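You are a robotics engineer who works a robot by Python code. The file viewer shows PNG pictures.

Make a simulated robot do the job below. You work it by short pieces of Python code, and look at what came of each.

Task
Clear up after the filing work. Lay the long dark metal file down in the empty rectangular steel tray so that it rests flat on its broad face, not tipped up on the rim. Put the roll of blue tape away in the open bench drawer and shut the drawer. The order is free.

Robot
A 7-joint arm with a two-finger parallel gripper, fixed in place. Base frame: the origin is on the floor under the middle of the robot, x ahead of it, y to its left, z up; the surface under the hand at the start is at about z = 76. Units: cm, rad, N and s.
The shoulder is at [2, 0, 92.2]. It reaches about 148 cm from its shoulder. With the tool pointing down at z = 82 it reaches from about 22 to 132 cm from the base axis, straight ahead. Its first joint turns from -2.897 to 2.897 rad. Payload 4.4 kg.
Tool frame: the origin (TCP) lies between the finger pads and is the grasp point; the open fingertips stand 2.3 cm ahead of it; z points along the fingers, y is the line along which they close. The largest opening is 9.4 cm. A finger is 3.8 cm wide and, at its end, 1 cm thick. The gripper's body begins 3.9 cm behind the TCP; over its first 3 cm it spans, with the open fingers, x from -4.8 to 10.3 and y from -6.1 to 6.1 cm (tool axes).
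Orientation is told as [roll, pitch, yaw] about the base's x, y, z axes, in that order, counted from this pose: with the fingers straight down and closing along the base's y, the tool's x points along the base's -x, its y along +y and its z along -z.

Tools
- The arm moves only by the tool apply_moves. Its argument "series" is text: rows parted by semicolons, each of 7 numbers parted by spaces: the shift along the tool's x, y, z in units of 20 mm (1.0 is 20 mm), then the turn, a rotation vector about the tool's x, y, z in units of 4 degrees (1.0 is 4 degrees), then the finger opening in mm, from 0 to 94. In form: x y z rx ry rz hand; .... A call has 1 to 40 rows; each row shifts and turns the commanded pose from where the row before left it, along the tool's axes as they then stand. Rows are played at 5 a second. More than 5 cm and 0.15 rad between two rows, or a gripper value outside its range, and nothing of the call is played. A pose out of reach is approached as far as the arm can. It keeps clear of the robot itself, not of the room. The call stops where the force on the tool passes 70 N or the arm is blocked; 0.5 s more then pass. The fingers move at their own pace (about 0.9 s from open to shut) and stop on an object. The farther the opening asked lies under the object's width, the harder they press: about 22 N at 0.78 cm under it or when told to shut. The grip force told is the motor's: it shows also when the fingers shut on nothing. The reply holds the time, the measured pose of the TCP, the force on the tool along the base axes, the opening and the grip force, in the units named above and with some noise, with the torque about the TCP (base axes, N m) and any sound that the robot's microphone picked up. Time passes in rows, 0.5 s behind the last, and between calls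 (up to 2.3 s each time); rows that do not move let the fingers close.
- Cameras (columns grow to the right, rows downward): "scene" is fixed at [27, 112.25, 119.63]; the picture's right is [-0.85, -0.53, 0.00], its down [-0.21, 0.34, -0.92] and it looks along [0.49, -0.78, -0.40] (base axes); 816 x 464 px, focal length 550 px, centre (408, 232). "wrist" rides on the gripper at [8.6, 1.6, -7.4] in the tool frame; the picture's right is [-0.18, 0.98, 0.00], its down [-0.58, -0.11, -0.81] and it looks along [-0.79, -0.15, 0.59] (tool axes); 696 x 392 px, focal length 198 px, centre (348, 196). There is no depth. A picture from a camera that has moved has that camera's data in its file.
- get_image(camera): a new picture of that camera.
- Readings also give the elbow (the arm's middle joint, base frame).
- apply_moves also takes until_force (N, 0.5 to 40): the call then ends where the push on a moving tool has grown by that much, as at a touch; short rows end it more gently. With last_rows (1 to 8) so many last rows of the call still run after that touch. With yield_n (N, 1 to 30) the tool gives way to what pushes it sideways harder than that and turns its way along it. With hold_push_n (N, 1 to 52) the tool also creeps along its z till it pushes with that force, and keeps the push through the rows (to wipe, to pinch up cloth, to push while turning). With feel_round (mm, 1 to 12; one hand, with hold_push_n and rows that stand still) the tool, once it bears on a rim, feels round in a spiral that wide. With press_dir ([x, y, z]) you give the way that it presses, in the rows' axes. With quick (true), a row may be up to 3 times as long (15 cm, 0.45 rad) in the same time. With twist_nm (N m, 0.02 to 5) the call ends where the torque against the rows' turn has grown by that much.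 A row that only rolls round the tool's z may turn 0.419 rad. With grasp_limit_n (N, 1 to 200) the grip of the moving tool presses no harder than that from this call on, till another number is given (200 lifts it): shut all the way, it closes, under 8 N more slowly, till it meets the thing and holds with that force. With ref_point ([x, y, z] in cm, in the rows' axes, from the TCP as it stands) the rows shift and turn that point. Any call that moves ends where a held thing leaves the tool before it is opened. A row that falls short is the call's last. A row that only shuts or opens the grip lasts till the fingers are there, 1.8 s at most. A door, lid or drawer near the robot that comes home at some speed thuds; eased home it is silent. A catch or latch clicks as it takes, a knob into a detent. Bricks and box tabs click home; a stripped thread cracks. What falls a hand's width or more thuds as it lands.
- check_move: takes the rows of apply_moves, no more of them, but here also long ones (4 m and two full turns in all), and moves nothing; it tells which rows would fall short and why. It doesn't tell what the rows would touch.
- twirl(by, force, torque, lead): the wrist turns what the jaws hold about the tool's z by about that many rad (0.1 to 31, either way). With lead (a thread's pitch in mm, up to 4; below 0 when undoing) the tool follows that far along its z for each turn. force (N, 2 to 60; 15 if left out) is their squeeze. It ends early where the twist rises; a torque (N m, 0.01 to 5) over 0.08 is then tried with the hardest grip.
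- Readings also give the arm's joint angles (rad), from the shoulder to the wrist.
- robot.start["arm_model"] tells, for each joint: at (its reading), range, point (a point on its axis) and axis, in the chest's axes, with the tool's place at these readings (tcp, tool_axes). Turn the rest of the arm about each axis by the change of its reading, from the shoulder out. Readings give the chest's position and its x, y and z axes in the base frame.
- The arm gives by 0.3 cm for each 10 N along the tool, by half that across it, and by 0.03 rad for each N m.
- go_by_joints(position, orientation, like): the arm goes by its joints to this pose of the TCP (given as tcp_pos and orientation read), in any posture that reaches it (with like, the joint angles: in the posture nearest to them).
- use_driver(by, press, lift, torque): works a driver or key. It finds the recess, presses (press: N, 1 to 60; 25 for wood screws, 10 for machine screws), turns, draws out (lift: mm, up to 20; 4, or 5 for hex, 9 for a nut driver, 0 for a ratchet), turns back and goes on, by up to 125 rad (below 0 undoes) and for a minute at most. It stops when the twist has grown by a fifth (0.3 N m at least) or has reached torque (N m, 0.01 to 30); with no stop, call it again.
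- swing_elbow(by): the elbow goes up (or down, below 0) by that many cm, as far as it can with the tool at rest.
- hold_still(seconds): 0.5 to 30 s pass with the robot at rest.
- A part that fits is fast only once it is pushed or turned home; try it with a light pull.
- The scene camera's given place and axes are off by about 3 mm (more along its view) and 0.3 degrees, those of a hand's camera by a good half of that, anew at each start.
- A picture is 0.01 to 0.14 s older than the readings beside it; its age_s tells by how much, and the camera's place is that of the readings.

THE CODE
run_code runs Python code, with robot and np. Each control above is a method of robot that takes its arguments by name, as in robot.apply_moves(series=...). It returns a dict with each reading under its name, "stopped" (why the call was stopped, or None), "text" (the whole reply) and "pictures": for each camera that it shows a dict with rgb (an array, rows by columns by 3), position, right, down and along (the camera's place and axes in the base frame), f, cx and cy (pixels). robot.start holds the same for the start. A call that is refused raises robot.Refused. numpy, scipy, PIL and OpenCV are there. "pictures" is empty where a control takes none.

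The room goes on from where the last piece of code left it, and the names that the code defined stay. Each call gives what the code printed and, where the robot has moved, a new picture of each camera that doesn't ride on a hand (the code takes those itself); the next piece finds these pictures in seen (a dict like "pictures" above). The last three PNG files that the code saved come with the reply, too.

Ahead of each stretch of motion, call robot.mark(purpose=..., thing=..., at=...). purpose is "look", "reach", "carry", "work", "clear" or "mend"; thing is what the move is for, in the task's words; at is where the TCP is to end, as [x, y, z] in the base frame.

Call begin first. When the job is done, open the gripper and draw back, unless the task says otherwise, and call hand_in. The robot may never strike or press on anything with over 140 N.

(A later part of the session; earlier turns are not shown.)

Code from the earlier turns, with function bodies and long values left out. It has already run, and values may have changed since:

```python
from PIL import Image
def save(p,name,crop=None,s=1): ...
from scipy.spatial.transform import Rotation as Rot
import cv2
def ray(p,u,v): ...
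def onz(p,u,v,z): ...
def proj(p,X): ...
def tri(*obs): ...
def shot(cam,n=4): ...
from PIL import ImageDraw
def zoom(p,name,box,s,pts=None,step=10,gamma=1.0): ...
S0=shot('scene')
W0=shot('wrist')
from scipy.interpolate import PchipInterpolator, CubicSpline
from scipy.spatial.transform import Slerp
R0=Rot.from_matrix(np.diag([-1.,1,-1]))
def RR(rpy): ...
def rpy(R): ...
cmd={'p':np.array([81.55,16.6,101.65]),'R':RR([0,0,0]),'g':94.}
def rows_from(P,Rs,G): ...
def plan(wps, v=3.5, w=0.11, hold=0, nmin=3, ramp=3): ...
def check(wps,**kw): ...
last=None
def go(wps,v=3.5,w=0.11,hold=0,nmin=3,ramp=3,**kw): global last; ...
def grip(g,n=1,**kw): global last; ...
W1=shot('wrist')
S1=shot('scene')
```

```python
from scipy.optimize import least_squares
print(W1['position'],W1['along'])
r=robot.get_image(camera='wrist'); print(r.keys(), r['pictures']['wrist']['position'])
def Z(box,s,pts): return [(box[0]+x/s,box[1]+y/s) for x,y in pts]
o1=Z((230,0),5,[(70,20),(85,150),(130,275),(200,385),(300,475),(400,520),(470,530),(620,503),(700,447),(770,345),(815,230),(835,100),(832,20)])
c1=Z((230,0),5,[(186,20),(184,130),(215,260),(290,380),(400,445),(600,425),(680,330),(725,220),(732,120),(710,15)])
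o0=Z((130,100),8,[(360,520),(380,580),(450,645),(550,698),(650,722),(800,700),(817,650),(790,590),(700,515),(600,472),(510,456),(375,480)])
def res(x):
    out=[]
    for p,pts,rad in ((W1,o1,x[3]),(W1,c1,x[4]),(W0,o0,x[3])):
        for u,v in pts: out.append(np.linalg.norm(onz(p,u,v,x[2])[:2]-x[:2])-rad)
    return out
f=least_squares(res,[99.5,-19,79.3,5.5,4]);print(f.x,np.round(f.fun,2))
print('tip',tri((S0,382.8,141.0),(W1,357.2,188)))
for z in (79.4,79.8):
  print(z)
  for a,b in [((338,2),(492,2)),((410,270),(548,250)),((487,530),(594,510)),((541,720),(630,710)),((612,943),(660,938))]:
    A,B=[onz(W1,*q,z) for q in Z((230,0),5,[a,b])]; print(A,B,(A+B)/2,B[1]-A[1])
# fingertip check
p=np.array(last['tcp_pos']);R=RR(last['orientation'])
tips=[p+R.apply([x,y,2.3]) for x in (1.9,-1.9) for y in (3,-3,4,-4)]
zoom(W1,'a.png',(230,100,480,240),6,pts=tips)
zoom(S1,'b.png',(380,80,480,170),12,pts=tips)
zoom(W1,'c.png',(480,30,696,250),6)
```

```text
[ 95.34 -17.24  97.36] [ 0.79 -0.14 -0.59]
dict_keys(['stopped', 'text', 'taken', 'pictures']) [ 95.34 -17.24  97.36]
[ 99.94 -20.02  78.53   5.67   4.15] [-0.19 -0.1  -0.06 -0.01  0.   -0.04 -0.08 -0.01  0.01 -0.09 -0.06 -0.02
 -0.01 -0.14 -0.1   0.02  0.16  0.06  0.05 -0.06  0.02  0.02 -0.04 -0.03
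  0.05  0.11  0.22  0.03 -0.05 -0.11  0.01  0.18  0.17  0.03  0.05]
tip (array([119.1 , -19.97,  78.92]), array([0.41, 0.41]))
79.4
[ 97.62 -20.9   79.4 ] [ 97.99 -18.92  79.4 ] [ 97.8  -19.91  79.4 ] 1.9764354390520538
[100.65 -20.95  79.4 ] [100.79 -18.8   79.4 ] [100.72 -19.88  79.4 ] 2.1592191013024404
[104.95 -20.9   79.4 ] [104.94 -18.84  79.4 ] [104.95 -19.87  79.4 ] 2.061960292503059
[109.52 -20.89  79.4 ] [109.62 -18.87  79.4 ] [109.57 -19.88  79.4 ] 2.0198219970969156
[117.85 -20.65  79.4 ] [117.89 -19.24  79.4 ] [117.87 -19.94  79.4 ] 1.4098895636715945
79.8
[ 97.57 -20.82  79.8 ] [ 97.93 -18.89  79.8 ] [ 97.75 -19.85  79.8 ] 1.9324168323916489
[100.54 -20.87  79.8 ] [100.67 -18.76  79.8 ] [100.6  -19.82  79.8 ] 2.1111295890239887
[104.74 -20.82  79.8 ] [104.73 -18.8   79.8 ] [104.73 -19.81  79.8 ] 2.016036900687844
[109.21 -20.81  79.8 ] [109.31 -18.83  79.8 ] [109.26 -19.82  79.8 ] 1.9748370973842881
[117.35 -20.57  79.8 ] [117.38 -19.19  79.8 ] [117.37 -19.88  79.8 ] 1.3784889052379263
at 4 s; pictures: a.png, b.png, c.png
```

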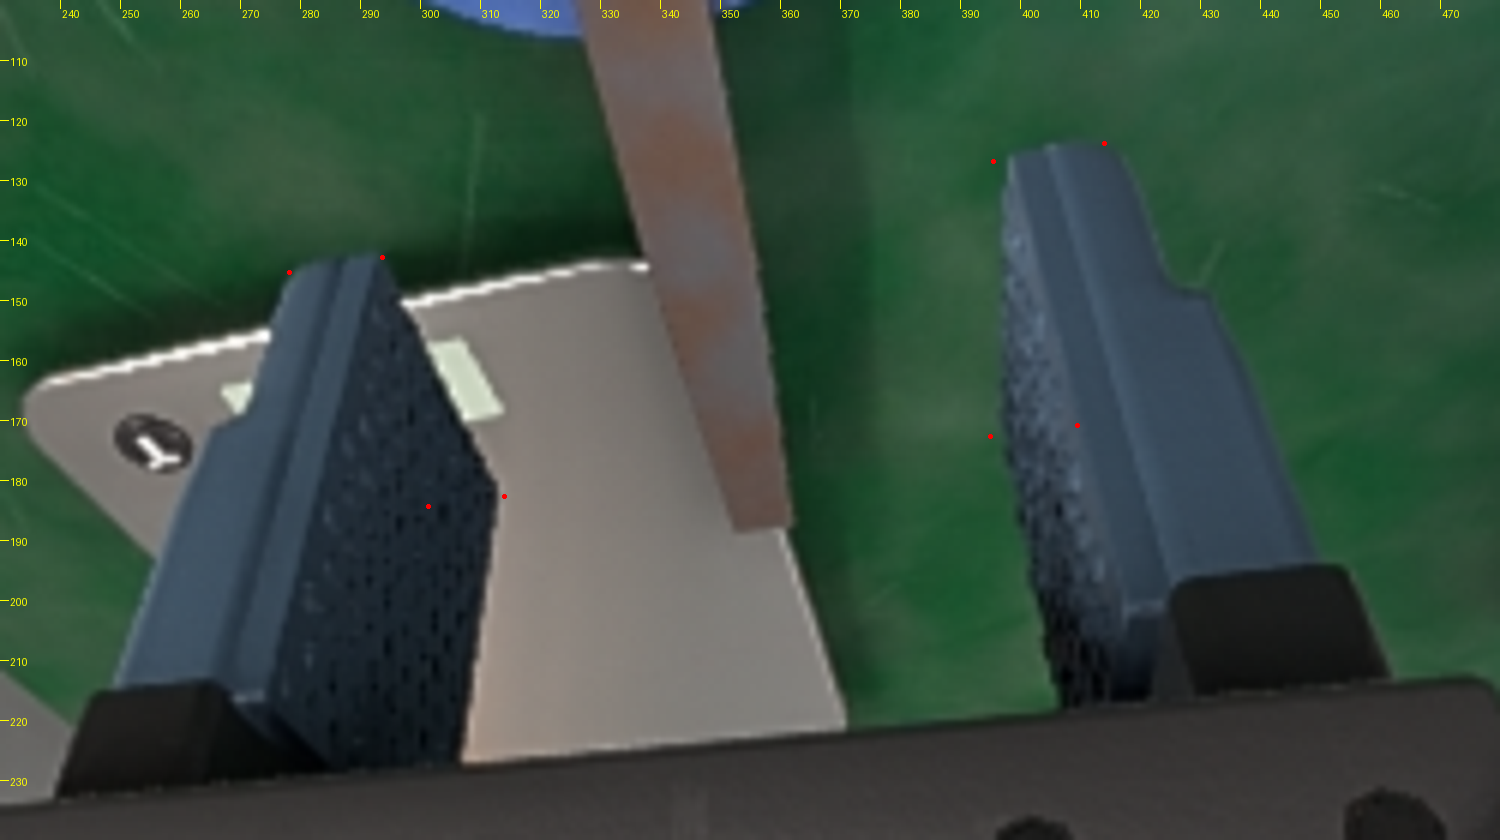

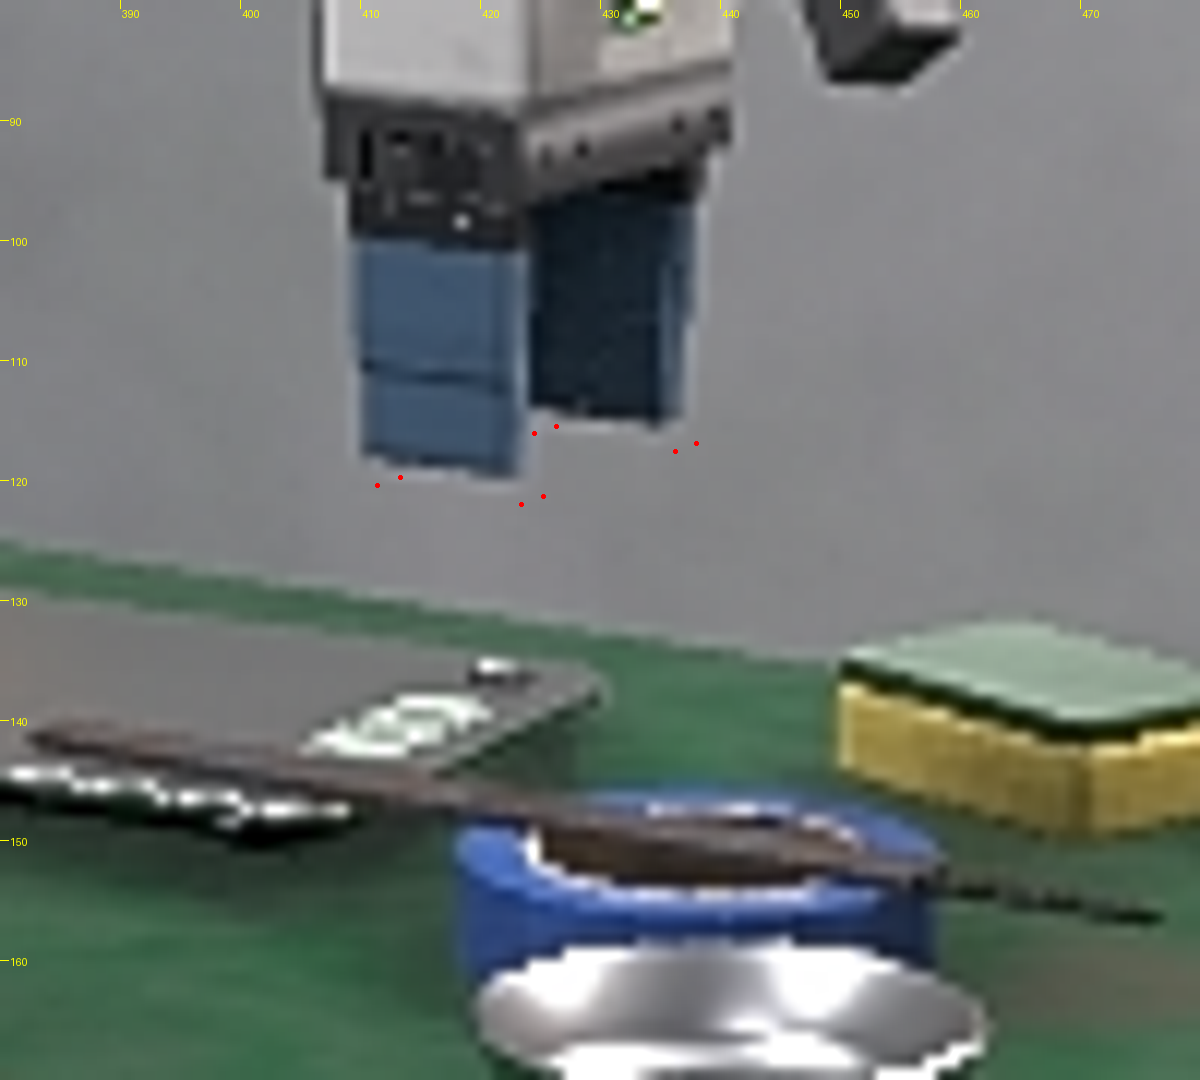

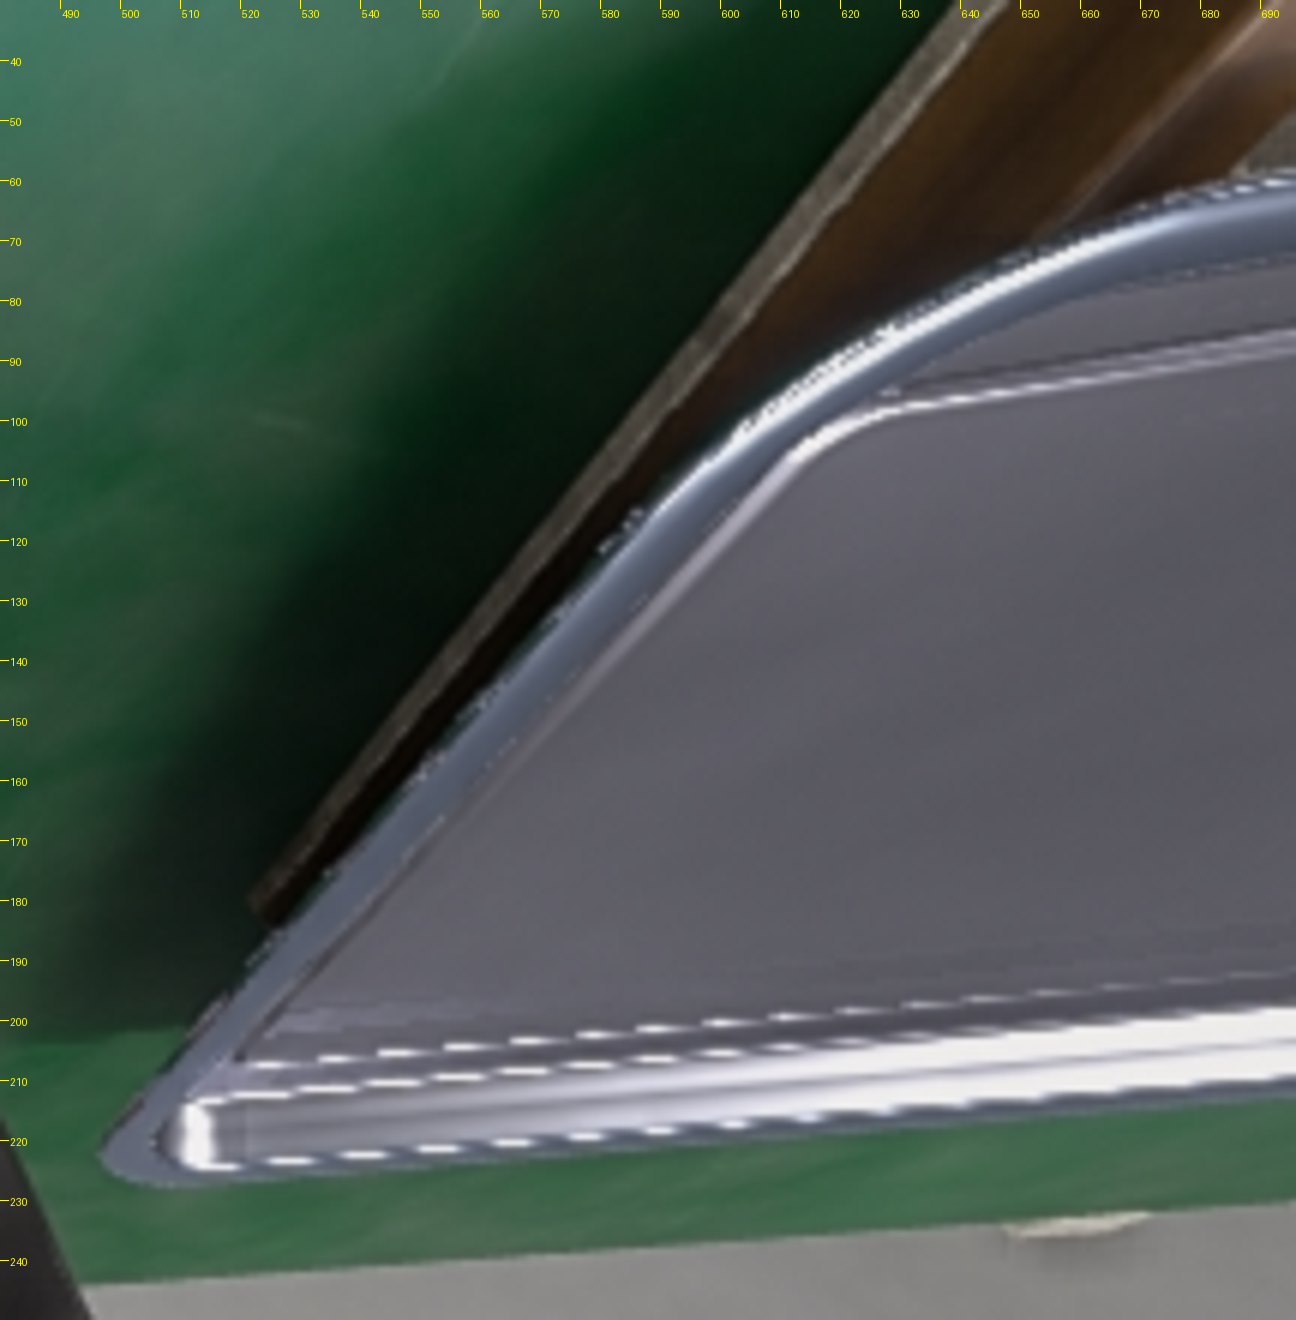

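```python
def camR(p): return np.array([p['right'],p['down'],p['along']]).T
Rtc=RR([0,-0.0003,0.0002]).as_matrix().T@camR(W0)
print(Rtc.T, R0.inv().apply(W0['position']-np.array([81.56,16.6,101.67])))
def tcp_of(p):
    R=Rot.from_matrix(camR(p)@Rtc.T); return p['position']-R.apply([8.64,1.6,-7.38]),R
for p in (W0,W1): t,R=tcp_of(p); print(t,np.round(rpy(R),4))
t,R=tcp_of(W0)
tips0=[t+R.apply([x,y,2.3]) for x in (1.9,-1.9) for y in (4.7,-4.7,5.7,-5.7)]
zoom(S0,'a.png',(395,55,470,115),16,pts=tips0,step=5)
t,R=tcp_of(W1)
tips1=[t+R.apply([x,y,2.3]) for x in (1.9,-1.9) for y in (3,-3,4,-4)]
zoom(S1,'b.png',(400,95,465,165),16,pts=tips1,step=5)
print(proj(S0,tips0),proj(S1,tips1))
```

```text
[[-0.18  0.98  0.  ]
 [-0.58 -0.11 -0.81]
 [-0.79 -0.15  0.59]] [ 8.66  1.59 -7.36]
[ 81.54  16.59 101.65] [-0. -0.  0.]
[104.01 -18.78  90.01] [ 0.01 -0.    0.  ]
[[429.48 109.57]
 [452.79 101.97]
 [426.81 110.45]
 [455.1  101.22]
 [412.47 107.53]
 [436.5  100.18]
 [409.72 108.37]
 [438.87  99.46]] [[426.01 121.73]
 [436.9  117.94]
 [424.13 122.38]
 [438.65 117.33]
 [414.04 120.08]
 [425.16 116.39]
 [412.12 120.72]
 [426.95 115.79]]
at 4 s; pictures: a.png, b.png
```

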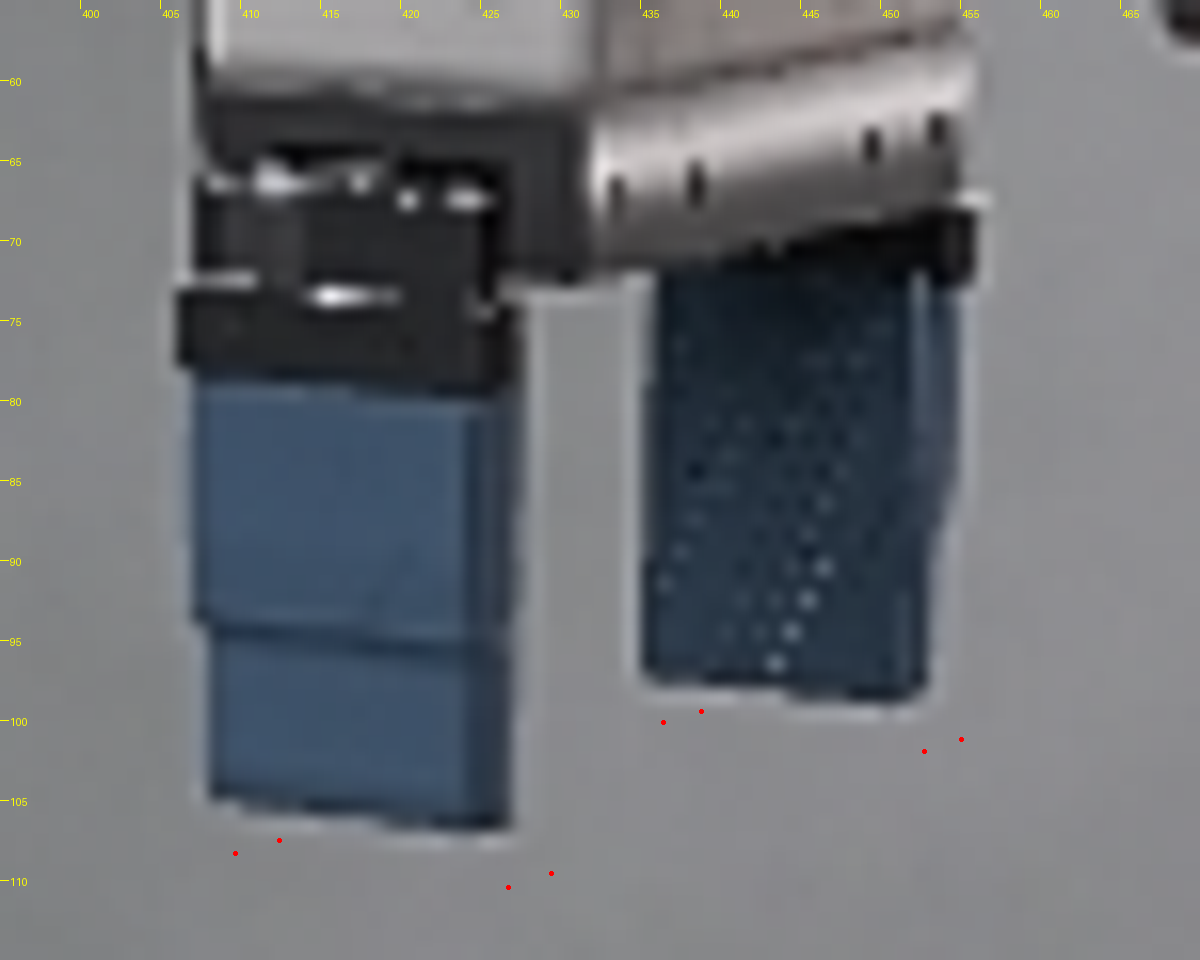

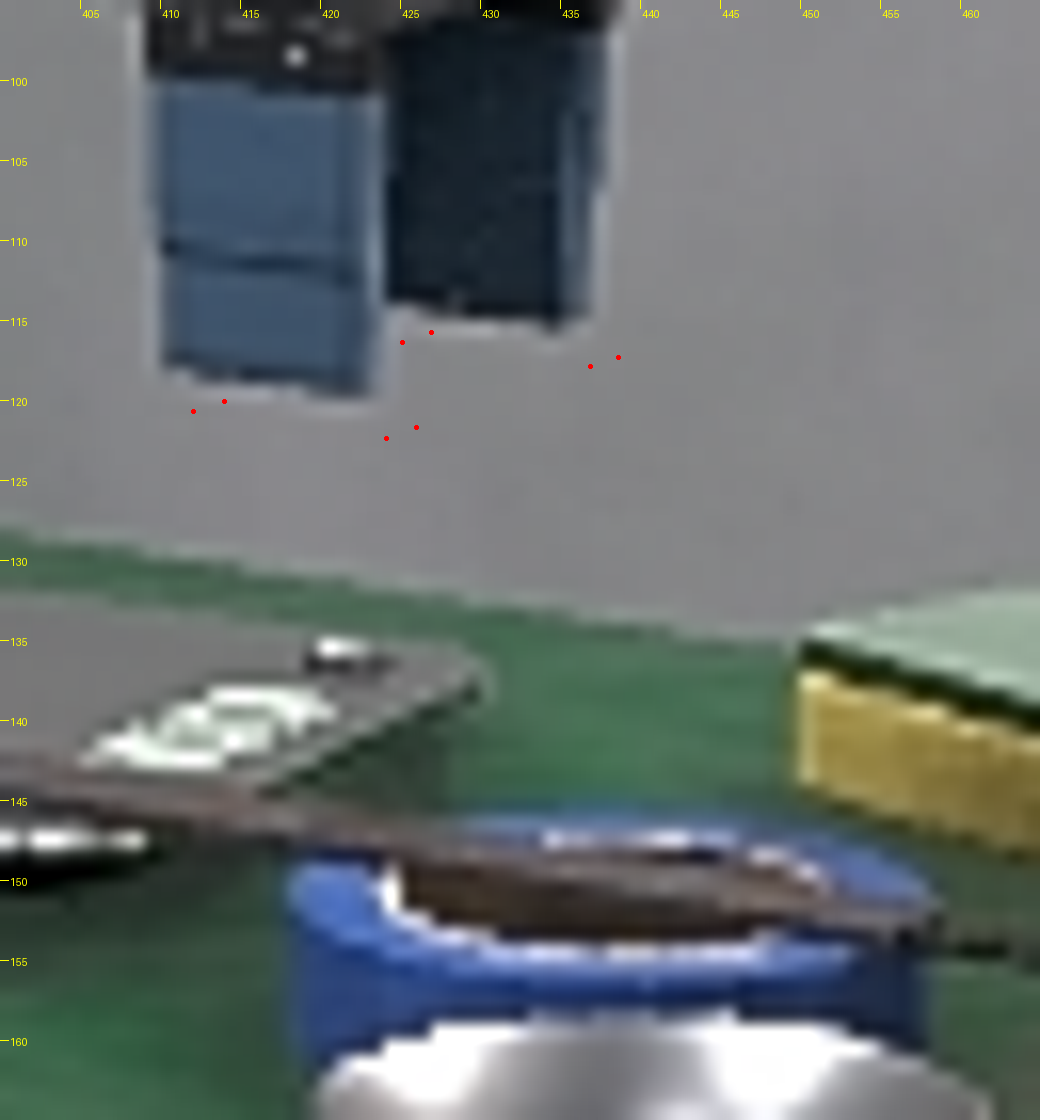

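```python
def corr(p,c):
    q=dict(p);M=camR(p);q['position']=p['position']+M@c[:3];M2=M@Rot.from_rotvec(c[3:]).as_matrix()
    q['right'],q['down'],q['along']=M2.T;return q
oS=Z((370,125),12,[(575,305),(600,332),(680,362),(830,380),(980,367),(1058,318),(1020,287),(930,258),(830,250),(730,254)])
t0,Q0=tcp_of(W0);t1,Q1=tcp_of(W1)
def circ_res(p,pts,c,z,r):
    th=np.linspace(0,2*np.pi,2000);C=proj(p,np.c_[c[0]+r*np.cos(th),c[1]+r*np.sin(th),np.full_like(th,z)])
    out=[]
    for u,v in pts:
        d=np.linalg.norm(C-[u,v],axis=1);i=min(d.argmin(),1998);tg=C[i+1]-C[i];tg/=np.linalg.norm(tg);out.append(tg[0]*(v-C[i,1])-tg[1]*(u-C[i,0]))
    return out
def res(x):
    cs,cw=x[:6],x[6:12];s=corr(S0,cs);w0=corr(W0,cw);w1=corr(W1,cw)
    o=list(cs[:3]/0.3)+list(cs[3:]/0.005)+list(cw[:3]/0.17)+list(cw[3:]/0.003)
    o+=list((proj(s,tips0).mean(0)-proj(S0,tips0).mean(0)-[-2,-3])/0.4)
    o+=list((proj(s,tips1).mean(0)-proj(S0,tips1).mean(0)-[-1.9,-2.6])/0.4)
    c,z,r=x[12:14],x[14],x[15]
    o+=list(np.array(circ_res(s,oS,c,z,r))/0.6)+list(np.array(circ_res(w0,o0,c,z,r))/0.7)+list(np.array(circ_res(w1,o1,c,z,r))/1.2)
    X=x[16:].reshape(-1,3)
    obs=[[(s,476.8,156.4),(w0,155.5,132.5)],[(s,382.8,140.9),(w1,357.2,188)],[(s,445.8,183.8),(w0,279.5,74)],[(s,369.5,227.2),(w0,517.5,24)]]
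    for Xi,ob in zip(X,obs):
        for p,u,v in ob:o+=list((proj(p,Xi)-[u,v])/0.7)
    a=proj(w1,[t1+Q1.apply([1.9,y,2.3]) for y in(3,-3)]).mean(0); o+=list((a-[(398+293.3)/2,(126+142.3)/2])/1.0)
    return o
x0=np.r_[np.zeros(12),99.9,-20,78.5,5.6,87.8,-19.8,79,119,-20,79,83,7,79.5,83,36,79.5]
f=least_squares(res,x0,x_scale=np.r_[[.3]*3,[.005]*3,[.2]*3,[.003]*3,[.3]*16]);CS,CW=f.x[:6],f.x[6:12]
print(np.round(CS,4).tolist(),np.round(CW,4).tolist(),f.x[12:16],f.x[16:].reshape(-1,3),np.round(f.fun,1))
sd=np.sqrt(np.diag(np.linalg.inv(f.jac.T@f.jac)));print(sd[12:22])
s=corr(S0,CS);w0=corr(W0,CW);w1=corr(W1,CW)
for z in (78.9,):
  for a,b in [((338,2),(492,2)),((410,270),(548,250)),((487,530),(594,510)),((541,720),(630,710)),((612,943),(660,938))]:
    A,B=[onz(w1,*q,z) for q in Z((230,0),5,[a,b])]; print(A,B,(A+B)/2,B[1]-A[1])
print('frame bottom',tri((s,445.8,196.7),(w0,282.5,64.5)),tri((s,369.5,242.7),(w0,508,16.5)))
for z in (75,75.5,76): print(z,'table edge',onz(s,540,149.5,z),onz(s,40,463,z),onz(w0,0,105,z),onz(w0,437,2,z))
```

```text
[0.0759, 0.1674, 0.052, -0.0035, 0.0033, -0.0012] [-0.0951, -0.1496, -0.0071, 0.0015, 0.0028, 0.0004] [ 99.9  -20.05  78.23   5.66] [[ 87.99 -19.91  78.5 ]
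 [118.72 -20.04  78.47]
 [ 82.86   6.72  79.23]
 [ 82.96  36.34  79.17]] [ 0.3  0.6  0.2 -0.7  0.7 -0.2 -0.6 -0.9 -0.   0.5  0.9  0.1  0.   0.3
 -0.  -0.   0.3 -0.7 -0.3  0.2  0.4 -0.3 -0.7  0.1 -0.1 -0.2 -0.2  0.4
  0.5  0.8  0.3 -0.  -0.6  0.   0.6  0.6 -0.   0.4 -1.  -0.1  0.3  0.5
  0.4  0.  -0.4  0.1  0.2 -0.6 -0.3  0.3  0.4 -0.6  0.  -0.2 -0.1  0.2
  0.2  0.   0.1  0.4  0.1  0.1  0.1 -0.1 -0.  -0.  -0.  -0.3 -0.3]
[0.09 0.07 0.1  0.03 0.26 0.53 0.35 0.26 0.13 0.21]
[ 97.54 -21.01  78.9 ] [ 97.91 -18.99  78.9 ] [ 97.73 -20.    78.9 ] 2.0177666769212905
[100.64 -21.06  78.9 ] [100.78 -18.85  78.9 ] [100.71 -19.95  78.9 ] 2.20339610791547
[105.02 -20.99  78.9 ] [105.01 -18.88  78.9 ] [105.02 -19.94  78.9 ] 2.1032803637563866
[109.68 -20.97  78.9 ] [109.78 -18.91  78.9 ] [109.73 -19.94  78.9 ] 2.0599297611714924
[118.17 -20.7   78.9 ] [118.2  -19.27  78.9 ] [118.19 -19.99  78.9 ] 1.4370289997171852
frame bottom (array([82.86,  6.54, 76.05]), array([0.06, 0.06])) (array([82.91, 36.62, 76.15]), array([0.06, 0.06]))
75 table edge [ 80.12 -48.71  75.  ] [81.24 96.56 75.  ] [ 79.9  -45.86  75.  ] [80.21 28.02 75.  ]
75.5 table edge [ 79.52 -46.9   75.5 ] [80.63 96.73 75.5 ] [ 79.79 -44.92  75.5 ] [80.1  27.88 75.5 ]
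76 table edge [ 78.93 -45.09  76.  ] [80.01 96.91 76.  ] [ 79.69 -43.98  76.  ] [79.99 27.73 76.  ]
at 4 s; pictures: none, as the robot has not moved
```

```python
def look():
    return corr(shot('scene'),CS),corr(shot('wrist'),CW)
robot.mark(purpose='reach',thing='long dark metal file',at=[107.8,-19.95,80.45])
go([([107.8,-19.95,84],[0,0,0],46),([107.8,-19.95,80.45],[0,0,0],46)],v=1.6)
S2,W2=look()
t,R=tcp_of(shot('wrist'));print(t,np.round(rpy(R),4).tolist())
zoom(W2,'a.png',(0,0,696,392),2,step=50,pts=[[x,y,78.85] for x in (102,105,108,110) for y in (-21,-18.9)]+[[118.3,-20.7,78.85],[118.3,-19.3,78.85]])
zoom(S2,'b.png',(370,110,470,175),12)
```

```text
10 rows; cmd [107.8  -19.95  80.45] [0. 0. 0.] stopped: None
time: 5.7
tcp_pos: [108.07, -20.0, 80.47]
orientation: [-0.002, -0.003, 0.003]
wrist_force: [-0.2, 0.2, 0.5]
moment: [0.0, 0.0, 0.0]
grip_width: 4.69
finger_force: 0.0
joint angles: [0.187, 0.744, 0.281, 1.169, -0.002, 0.946, -0.187]
elbow: [55.14, -10.19, 130.56]
joints allow a turn about the tool's z of: [3.142, -2.793]
chest position: [-0.04, -0.06, 92.23]
chest axes: [[1.0, 0.0, 0.0], [0.0, 1.0, 0.0], [0.0, 0.0, 1.0]]
[107.85 -20.11  80.57] [-0.0031, -0.0044, 0.0019]
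at 6 s; pictures: scene, a.png, b.png
```

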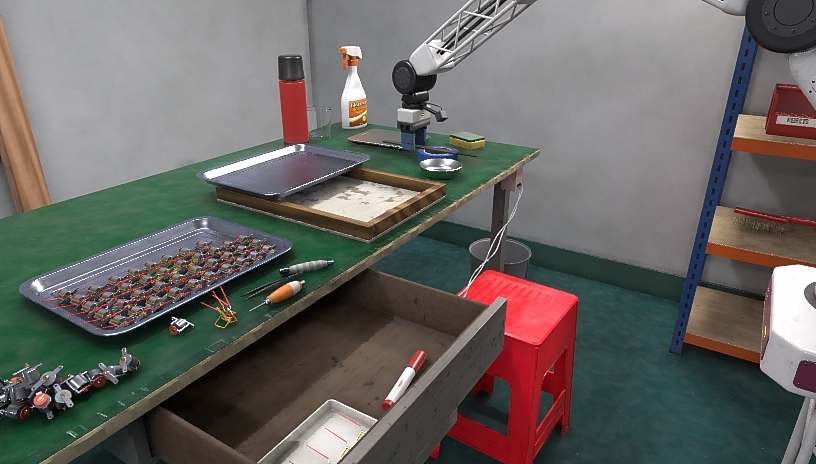

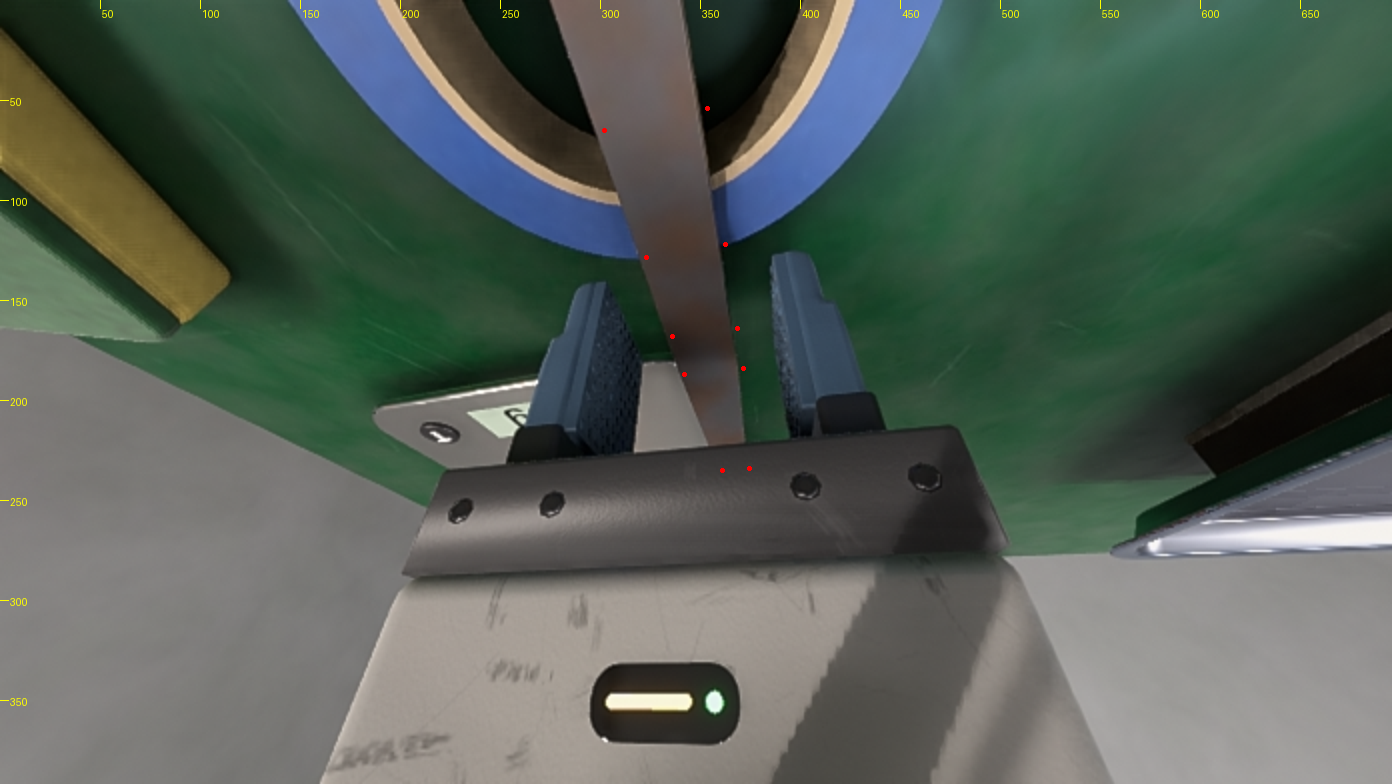

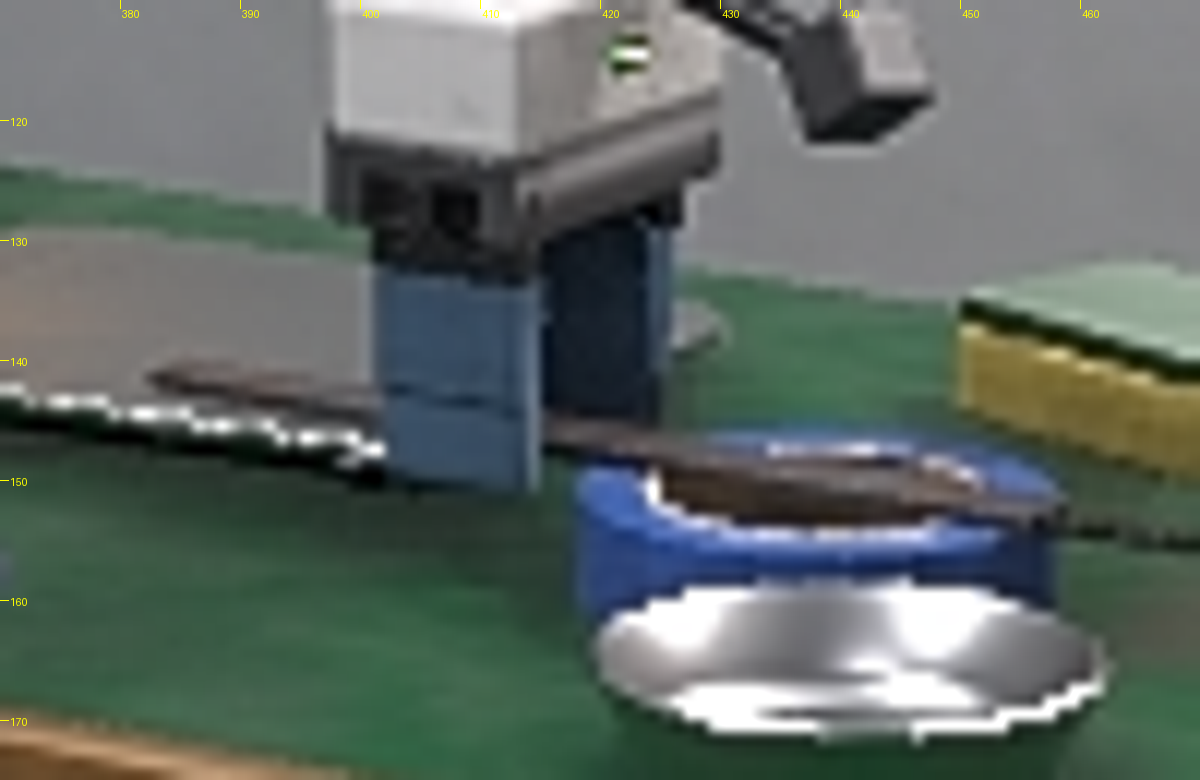

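```python
grip(0,1)
S3,W3=look()
zoom(W3,'a.png',(230,40,480,240),5)
for z in (81,81.5,82):
    print(z,'S near',onz(s,285,192,z),onz(s,365,160.8,z),'far',onz(s,205,169.5,z),onz(s,290,145,z),'left',onz(s,203,180,z),onz(s,258,194,z),'right',onz(s,315,144.7,z),onz(s,363,152.7,z))
    print('  w0 near',onz(w0,330,184.5,z),onz(w0,420,173.8,z),'right',onz(w0,310,198,z),onz(w0,323,222,z))
    print('  w1 near',onz(w1,695,58,z),'far',onz(w1,520,227.3,z),onz(w1,690,213,z),'right',onz(w1,575,127,z),onz(w1,510,203,z))
for z in (79.3,):
    print(onz(w1,640,97,z),onz(w1,690,87.5,z),onz(w1,600,119,z),onz(w1,530,194,z),onz(w1,525,207.5,z),onz(w1,680,193.5,z),onz(w1,525,212.3,z),onz(w1,600,205.5,z))
def topview(p,z,x0,x1,y0,y1,name,k=20):
    xs=np.arange(x1,x0,-1/k);ys=np.arange(y1,y0,-1/k);X,Y=np.meshgrid(xs,ys,indexing='ij')
    uv=proj(p,np.stack([X,Y,np.full_like(X,z)],-1)).astype(np.float32)-0.5
    im=Image.fromarray(cv2.remap(p['rgb'],uv[...,0],uv[...,1],cv2.INTER_CUBIC));d=ImageDraw.Draw(im)
    for x in range(int(x0)//5*5+5,int(x1),5):
        d.text((0,(x1-x)*k-5),str(x),fill='yellow')
        for y in range(int(y0)//5*5+5,int(y1),5):
            a,b=(y1-y)*k,(x1-x)*k;d.line([(a-3,b),(a+3,b)],fill='red');d.line([(a,b-3),(a,b+3)],fill='red');d.text((a-5,0),str(y),fill='yellow')
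    im.save(name)
topview(s,79.3,100,135,-3,45,'b.png');topview(w1,79.3,100,135,-3,45,'c.png')
```

```text
time: 6.9
tcp_pos: [108.07, -20.0, 80.49]
orientation: [0.0, -0.003, 0.001]
wrist_force: [-0.4, 0.1, 0.8]
mean force: [0.03, 0.35, -0.09]
moment: [0.01, -0.01, 0.02]
grip_width: 2.09
finger_force: 21.9
joint angles: [0.187, 0.742, 0.281, 1.169, -0.002, 0.944, -0.187]
elbow: [55.32, -9.88, 130.43]
joints allow a turn about the tool's z of: [3.142, -2.793]
chest position: [-0.04, -0.06, 92.23]
chest axes: [[1.0, 0.0, 0.0], [0.0, 1.0, 0.0], [0.0, 0.0, 1.0]]
81 S near [106.17  34.1   81.  ] [105.74   6.56  81.  ] far [133.04  32.57  81.  ] [131.89   5.27  81.  ] left [127.04  38.    81.  ] [110.  38.  81.] right [126.39   1.37  81.  ] [110.57   0.84  81.  ]
  w0 near [105.1    8.13  81.  ] [105.19  27.27  81.  ] right [109.14   2.11  81.  ] [121.15   1.84  81.  ]
  w1 near [105.29   6.37  81.  ] far [132.31   7.43  81.  ] [132.16  32.17  81.  ] right [110.26   1.99  81.  ] [123.34   1.96  81.  ]
81.5 S near [105.14  35.12  81.5 ] [104.72   7.93  81.5 ] far [131.66  33.6   81.5 ] [130.53   6.66  81.5 ] left [125.74  38.96  81.5 ] [108.92  38.96  81.5 ] right [125.1    2.81  81.5 ] [109.49   2.29  81.5 ]
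  w0 near [104.52   8.31  81.5 ] [104.61  27.1   81.5 ] right [108.49   2.4   81.5 ] [120.28   2.13  81.5 ]
  w1 near [104.98   5.64  81.5 ] far [131.17   6.67  81.5 ] [131.02  30.65  81.5 ] right [109.8   1.4  81.5] [122.47   1.37  81.5 ]
82 S near [104.11  36.13  82.  ] [103.69   9.31  82.  ] far [130.28  34.64  82.  ] [129.16   8.05  82.  ] left [124.44  39.93  82.  ] [107.84  39.93  82.  ] right [123.8    4.25  82.  ] [108.4    3.74  82.  ]
  w0 near [103.94   8.49  82.  ] [104.03  26.94  82.  ] right [107.83   2.68  82.  ] [119.41   2.42  82.  ]
  w1 near [104.67   4.91  82.  ] far [130.03   5.91  82.  ] [129.89  29.12  82.  ] right [109.34   0.81  82.  ] [121.61   0.77  82.  ]
[109.29   7.63  79.3 ] [109.09  11.19  79.3 ] [111.24   5.84  79.3 ] [124.15   5.85  79.3 ] [128.27   7.13  79.3 ] [128.47  28.75  79.3 ] [130.01   7.96  79.3 ] [130.02  19.26  79.3 ]
at 7 s; pictures: scene, a.png, b.png, c.png
```

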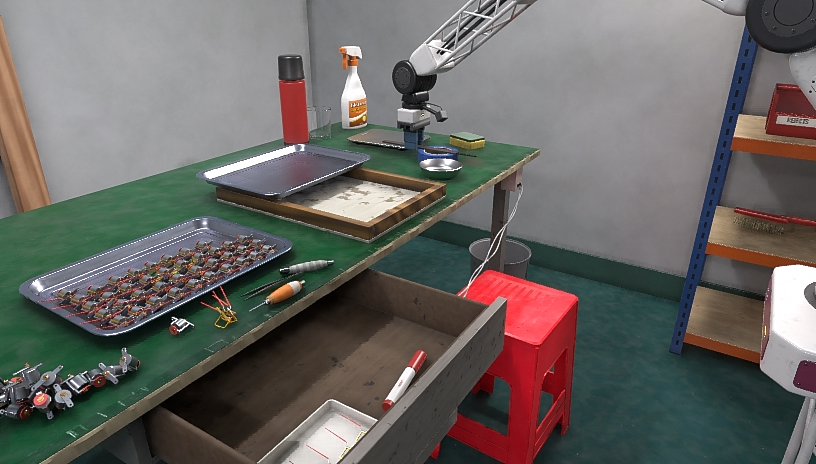

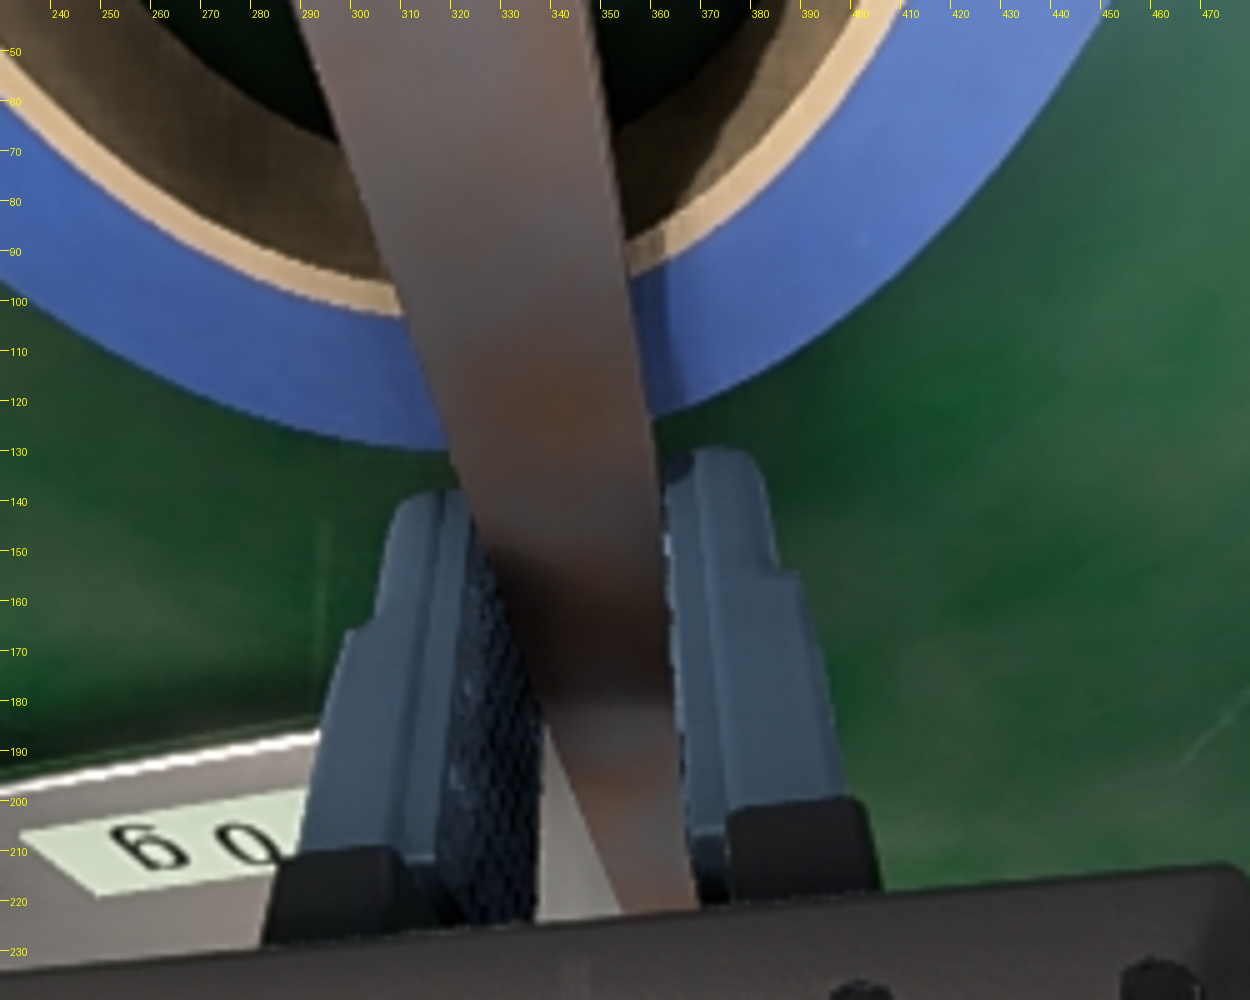

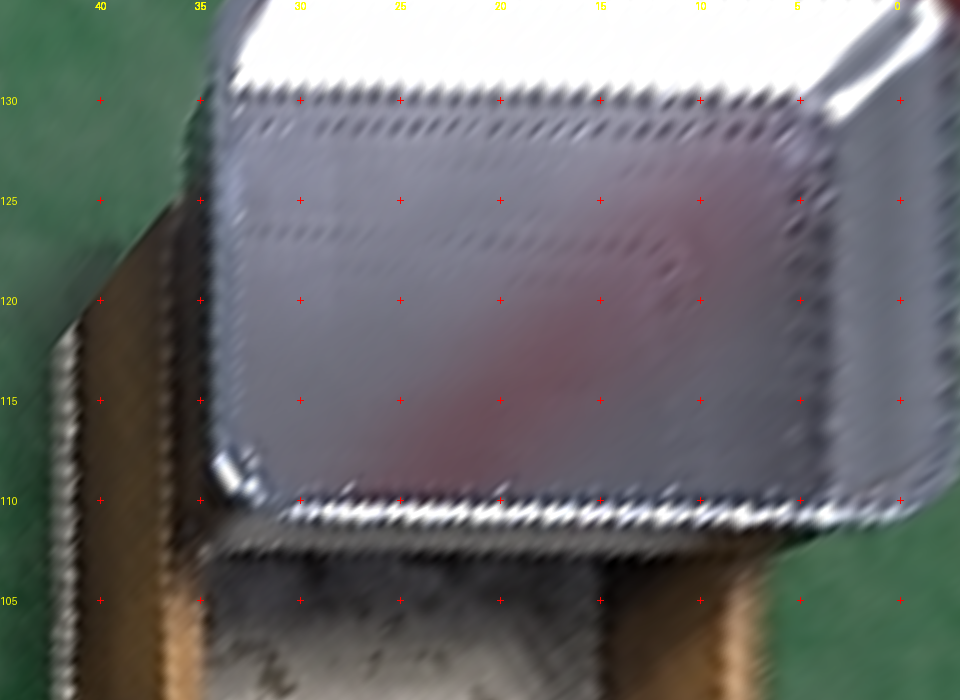

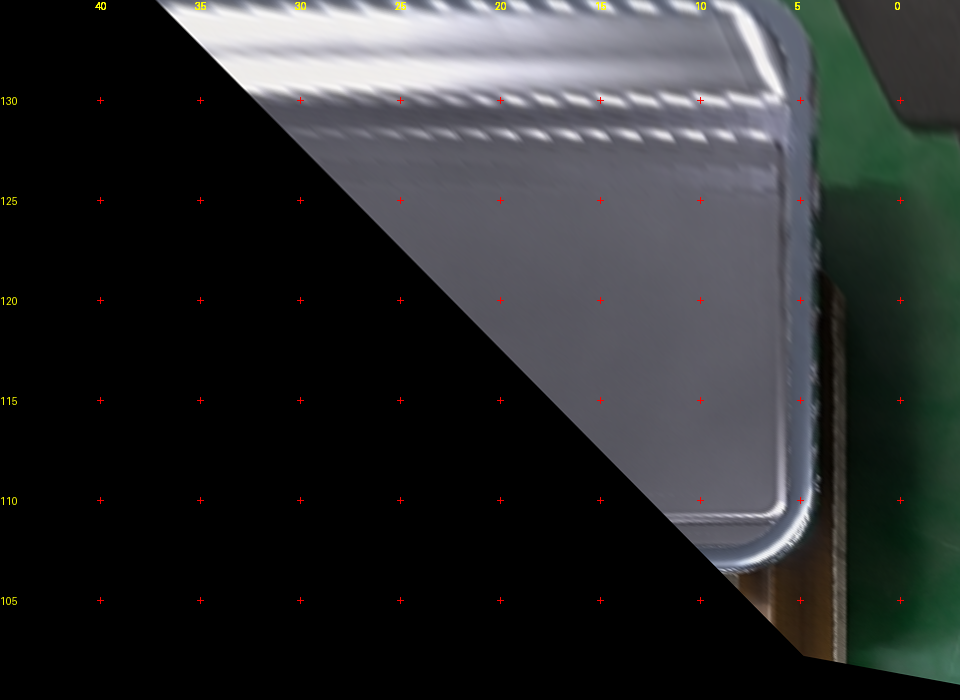

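```python
yawF=1.03
TP=np.array([118.55,20.1,0])+4.65*np.array([np.cos(yawF),np.sin(yawF),0])
check([([107.8,-19.95,86.5],[0,0,0],0),([TP[0],TP[1],88],[0,0,yawF],0),([TP[0],TP[1],81.3],[0,0,yawF],0)],v=4.5)
robot.mark(purpose='carry',thing='long dark metal file',at=[TP[0],TP[1],81.6])
go([([107.8,-19.95,83],[0,0,0],0),([108.2,-18.8,86.5],[0,0,0.02],0)],v=1.6)
S4,W4=look()
zoom(W4,'a.png',(230,40,480,240),5)
zoom(S4,'b.png',(365,95,490,175),10)
```

```text
17 every row is in reach
7 rows; cmd [108.2 -18.8  86.5] [0.   0.   0.02] stopped: None
time: 8.6
tcp_pos: [108.34, -18.81, 86.51]
orientation: [-0.002, -0.002, 0.017]
wrist_force: [-0.2, -0.3, -2.1]
moment: [-0.02, -0.05, 0.01]
grip_width: 2.09
finger_force: 21.7
joint angles: [0.175, 0.707, 0.258, 1.166, -0.002, 1.011, -0.192]
elbow: [53.57, -9.16, 133.18]
joints allow a turn about the tool's z of: [3.142, -2.793]
chest position: [-0.04, -0.06, 92.23]
chest axes: [[1.0, 0.0, 0.0], [0.0, 1.0, 0.0], [0.0, 0.0, 1.0]]
at 9 s; pictures: scene, a.png, b.png
```

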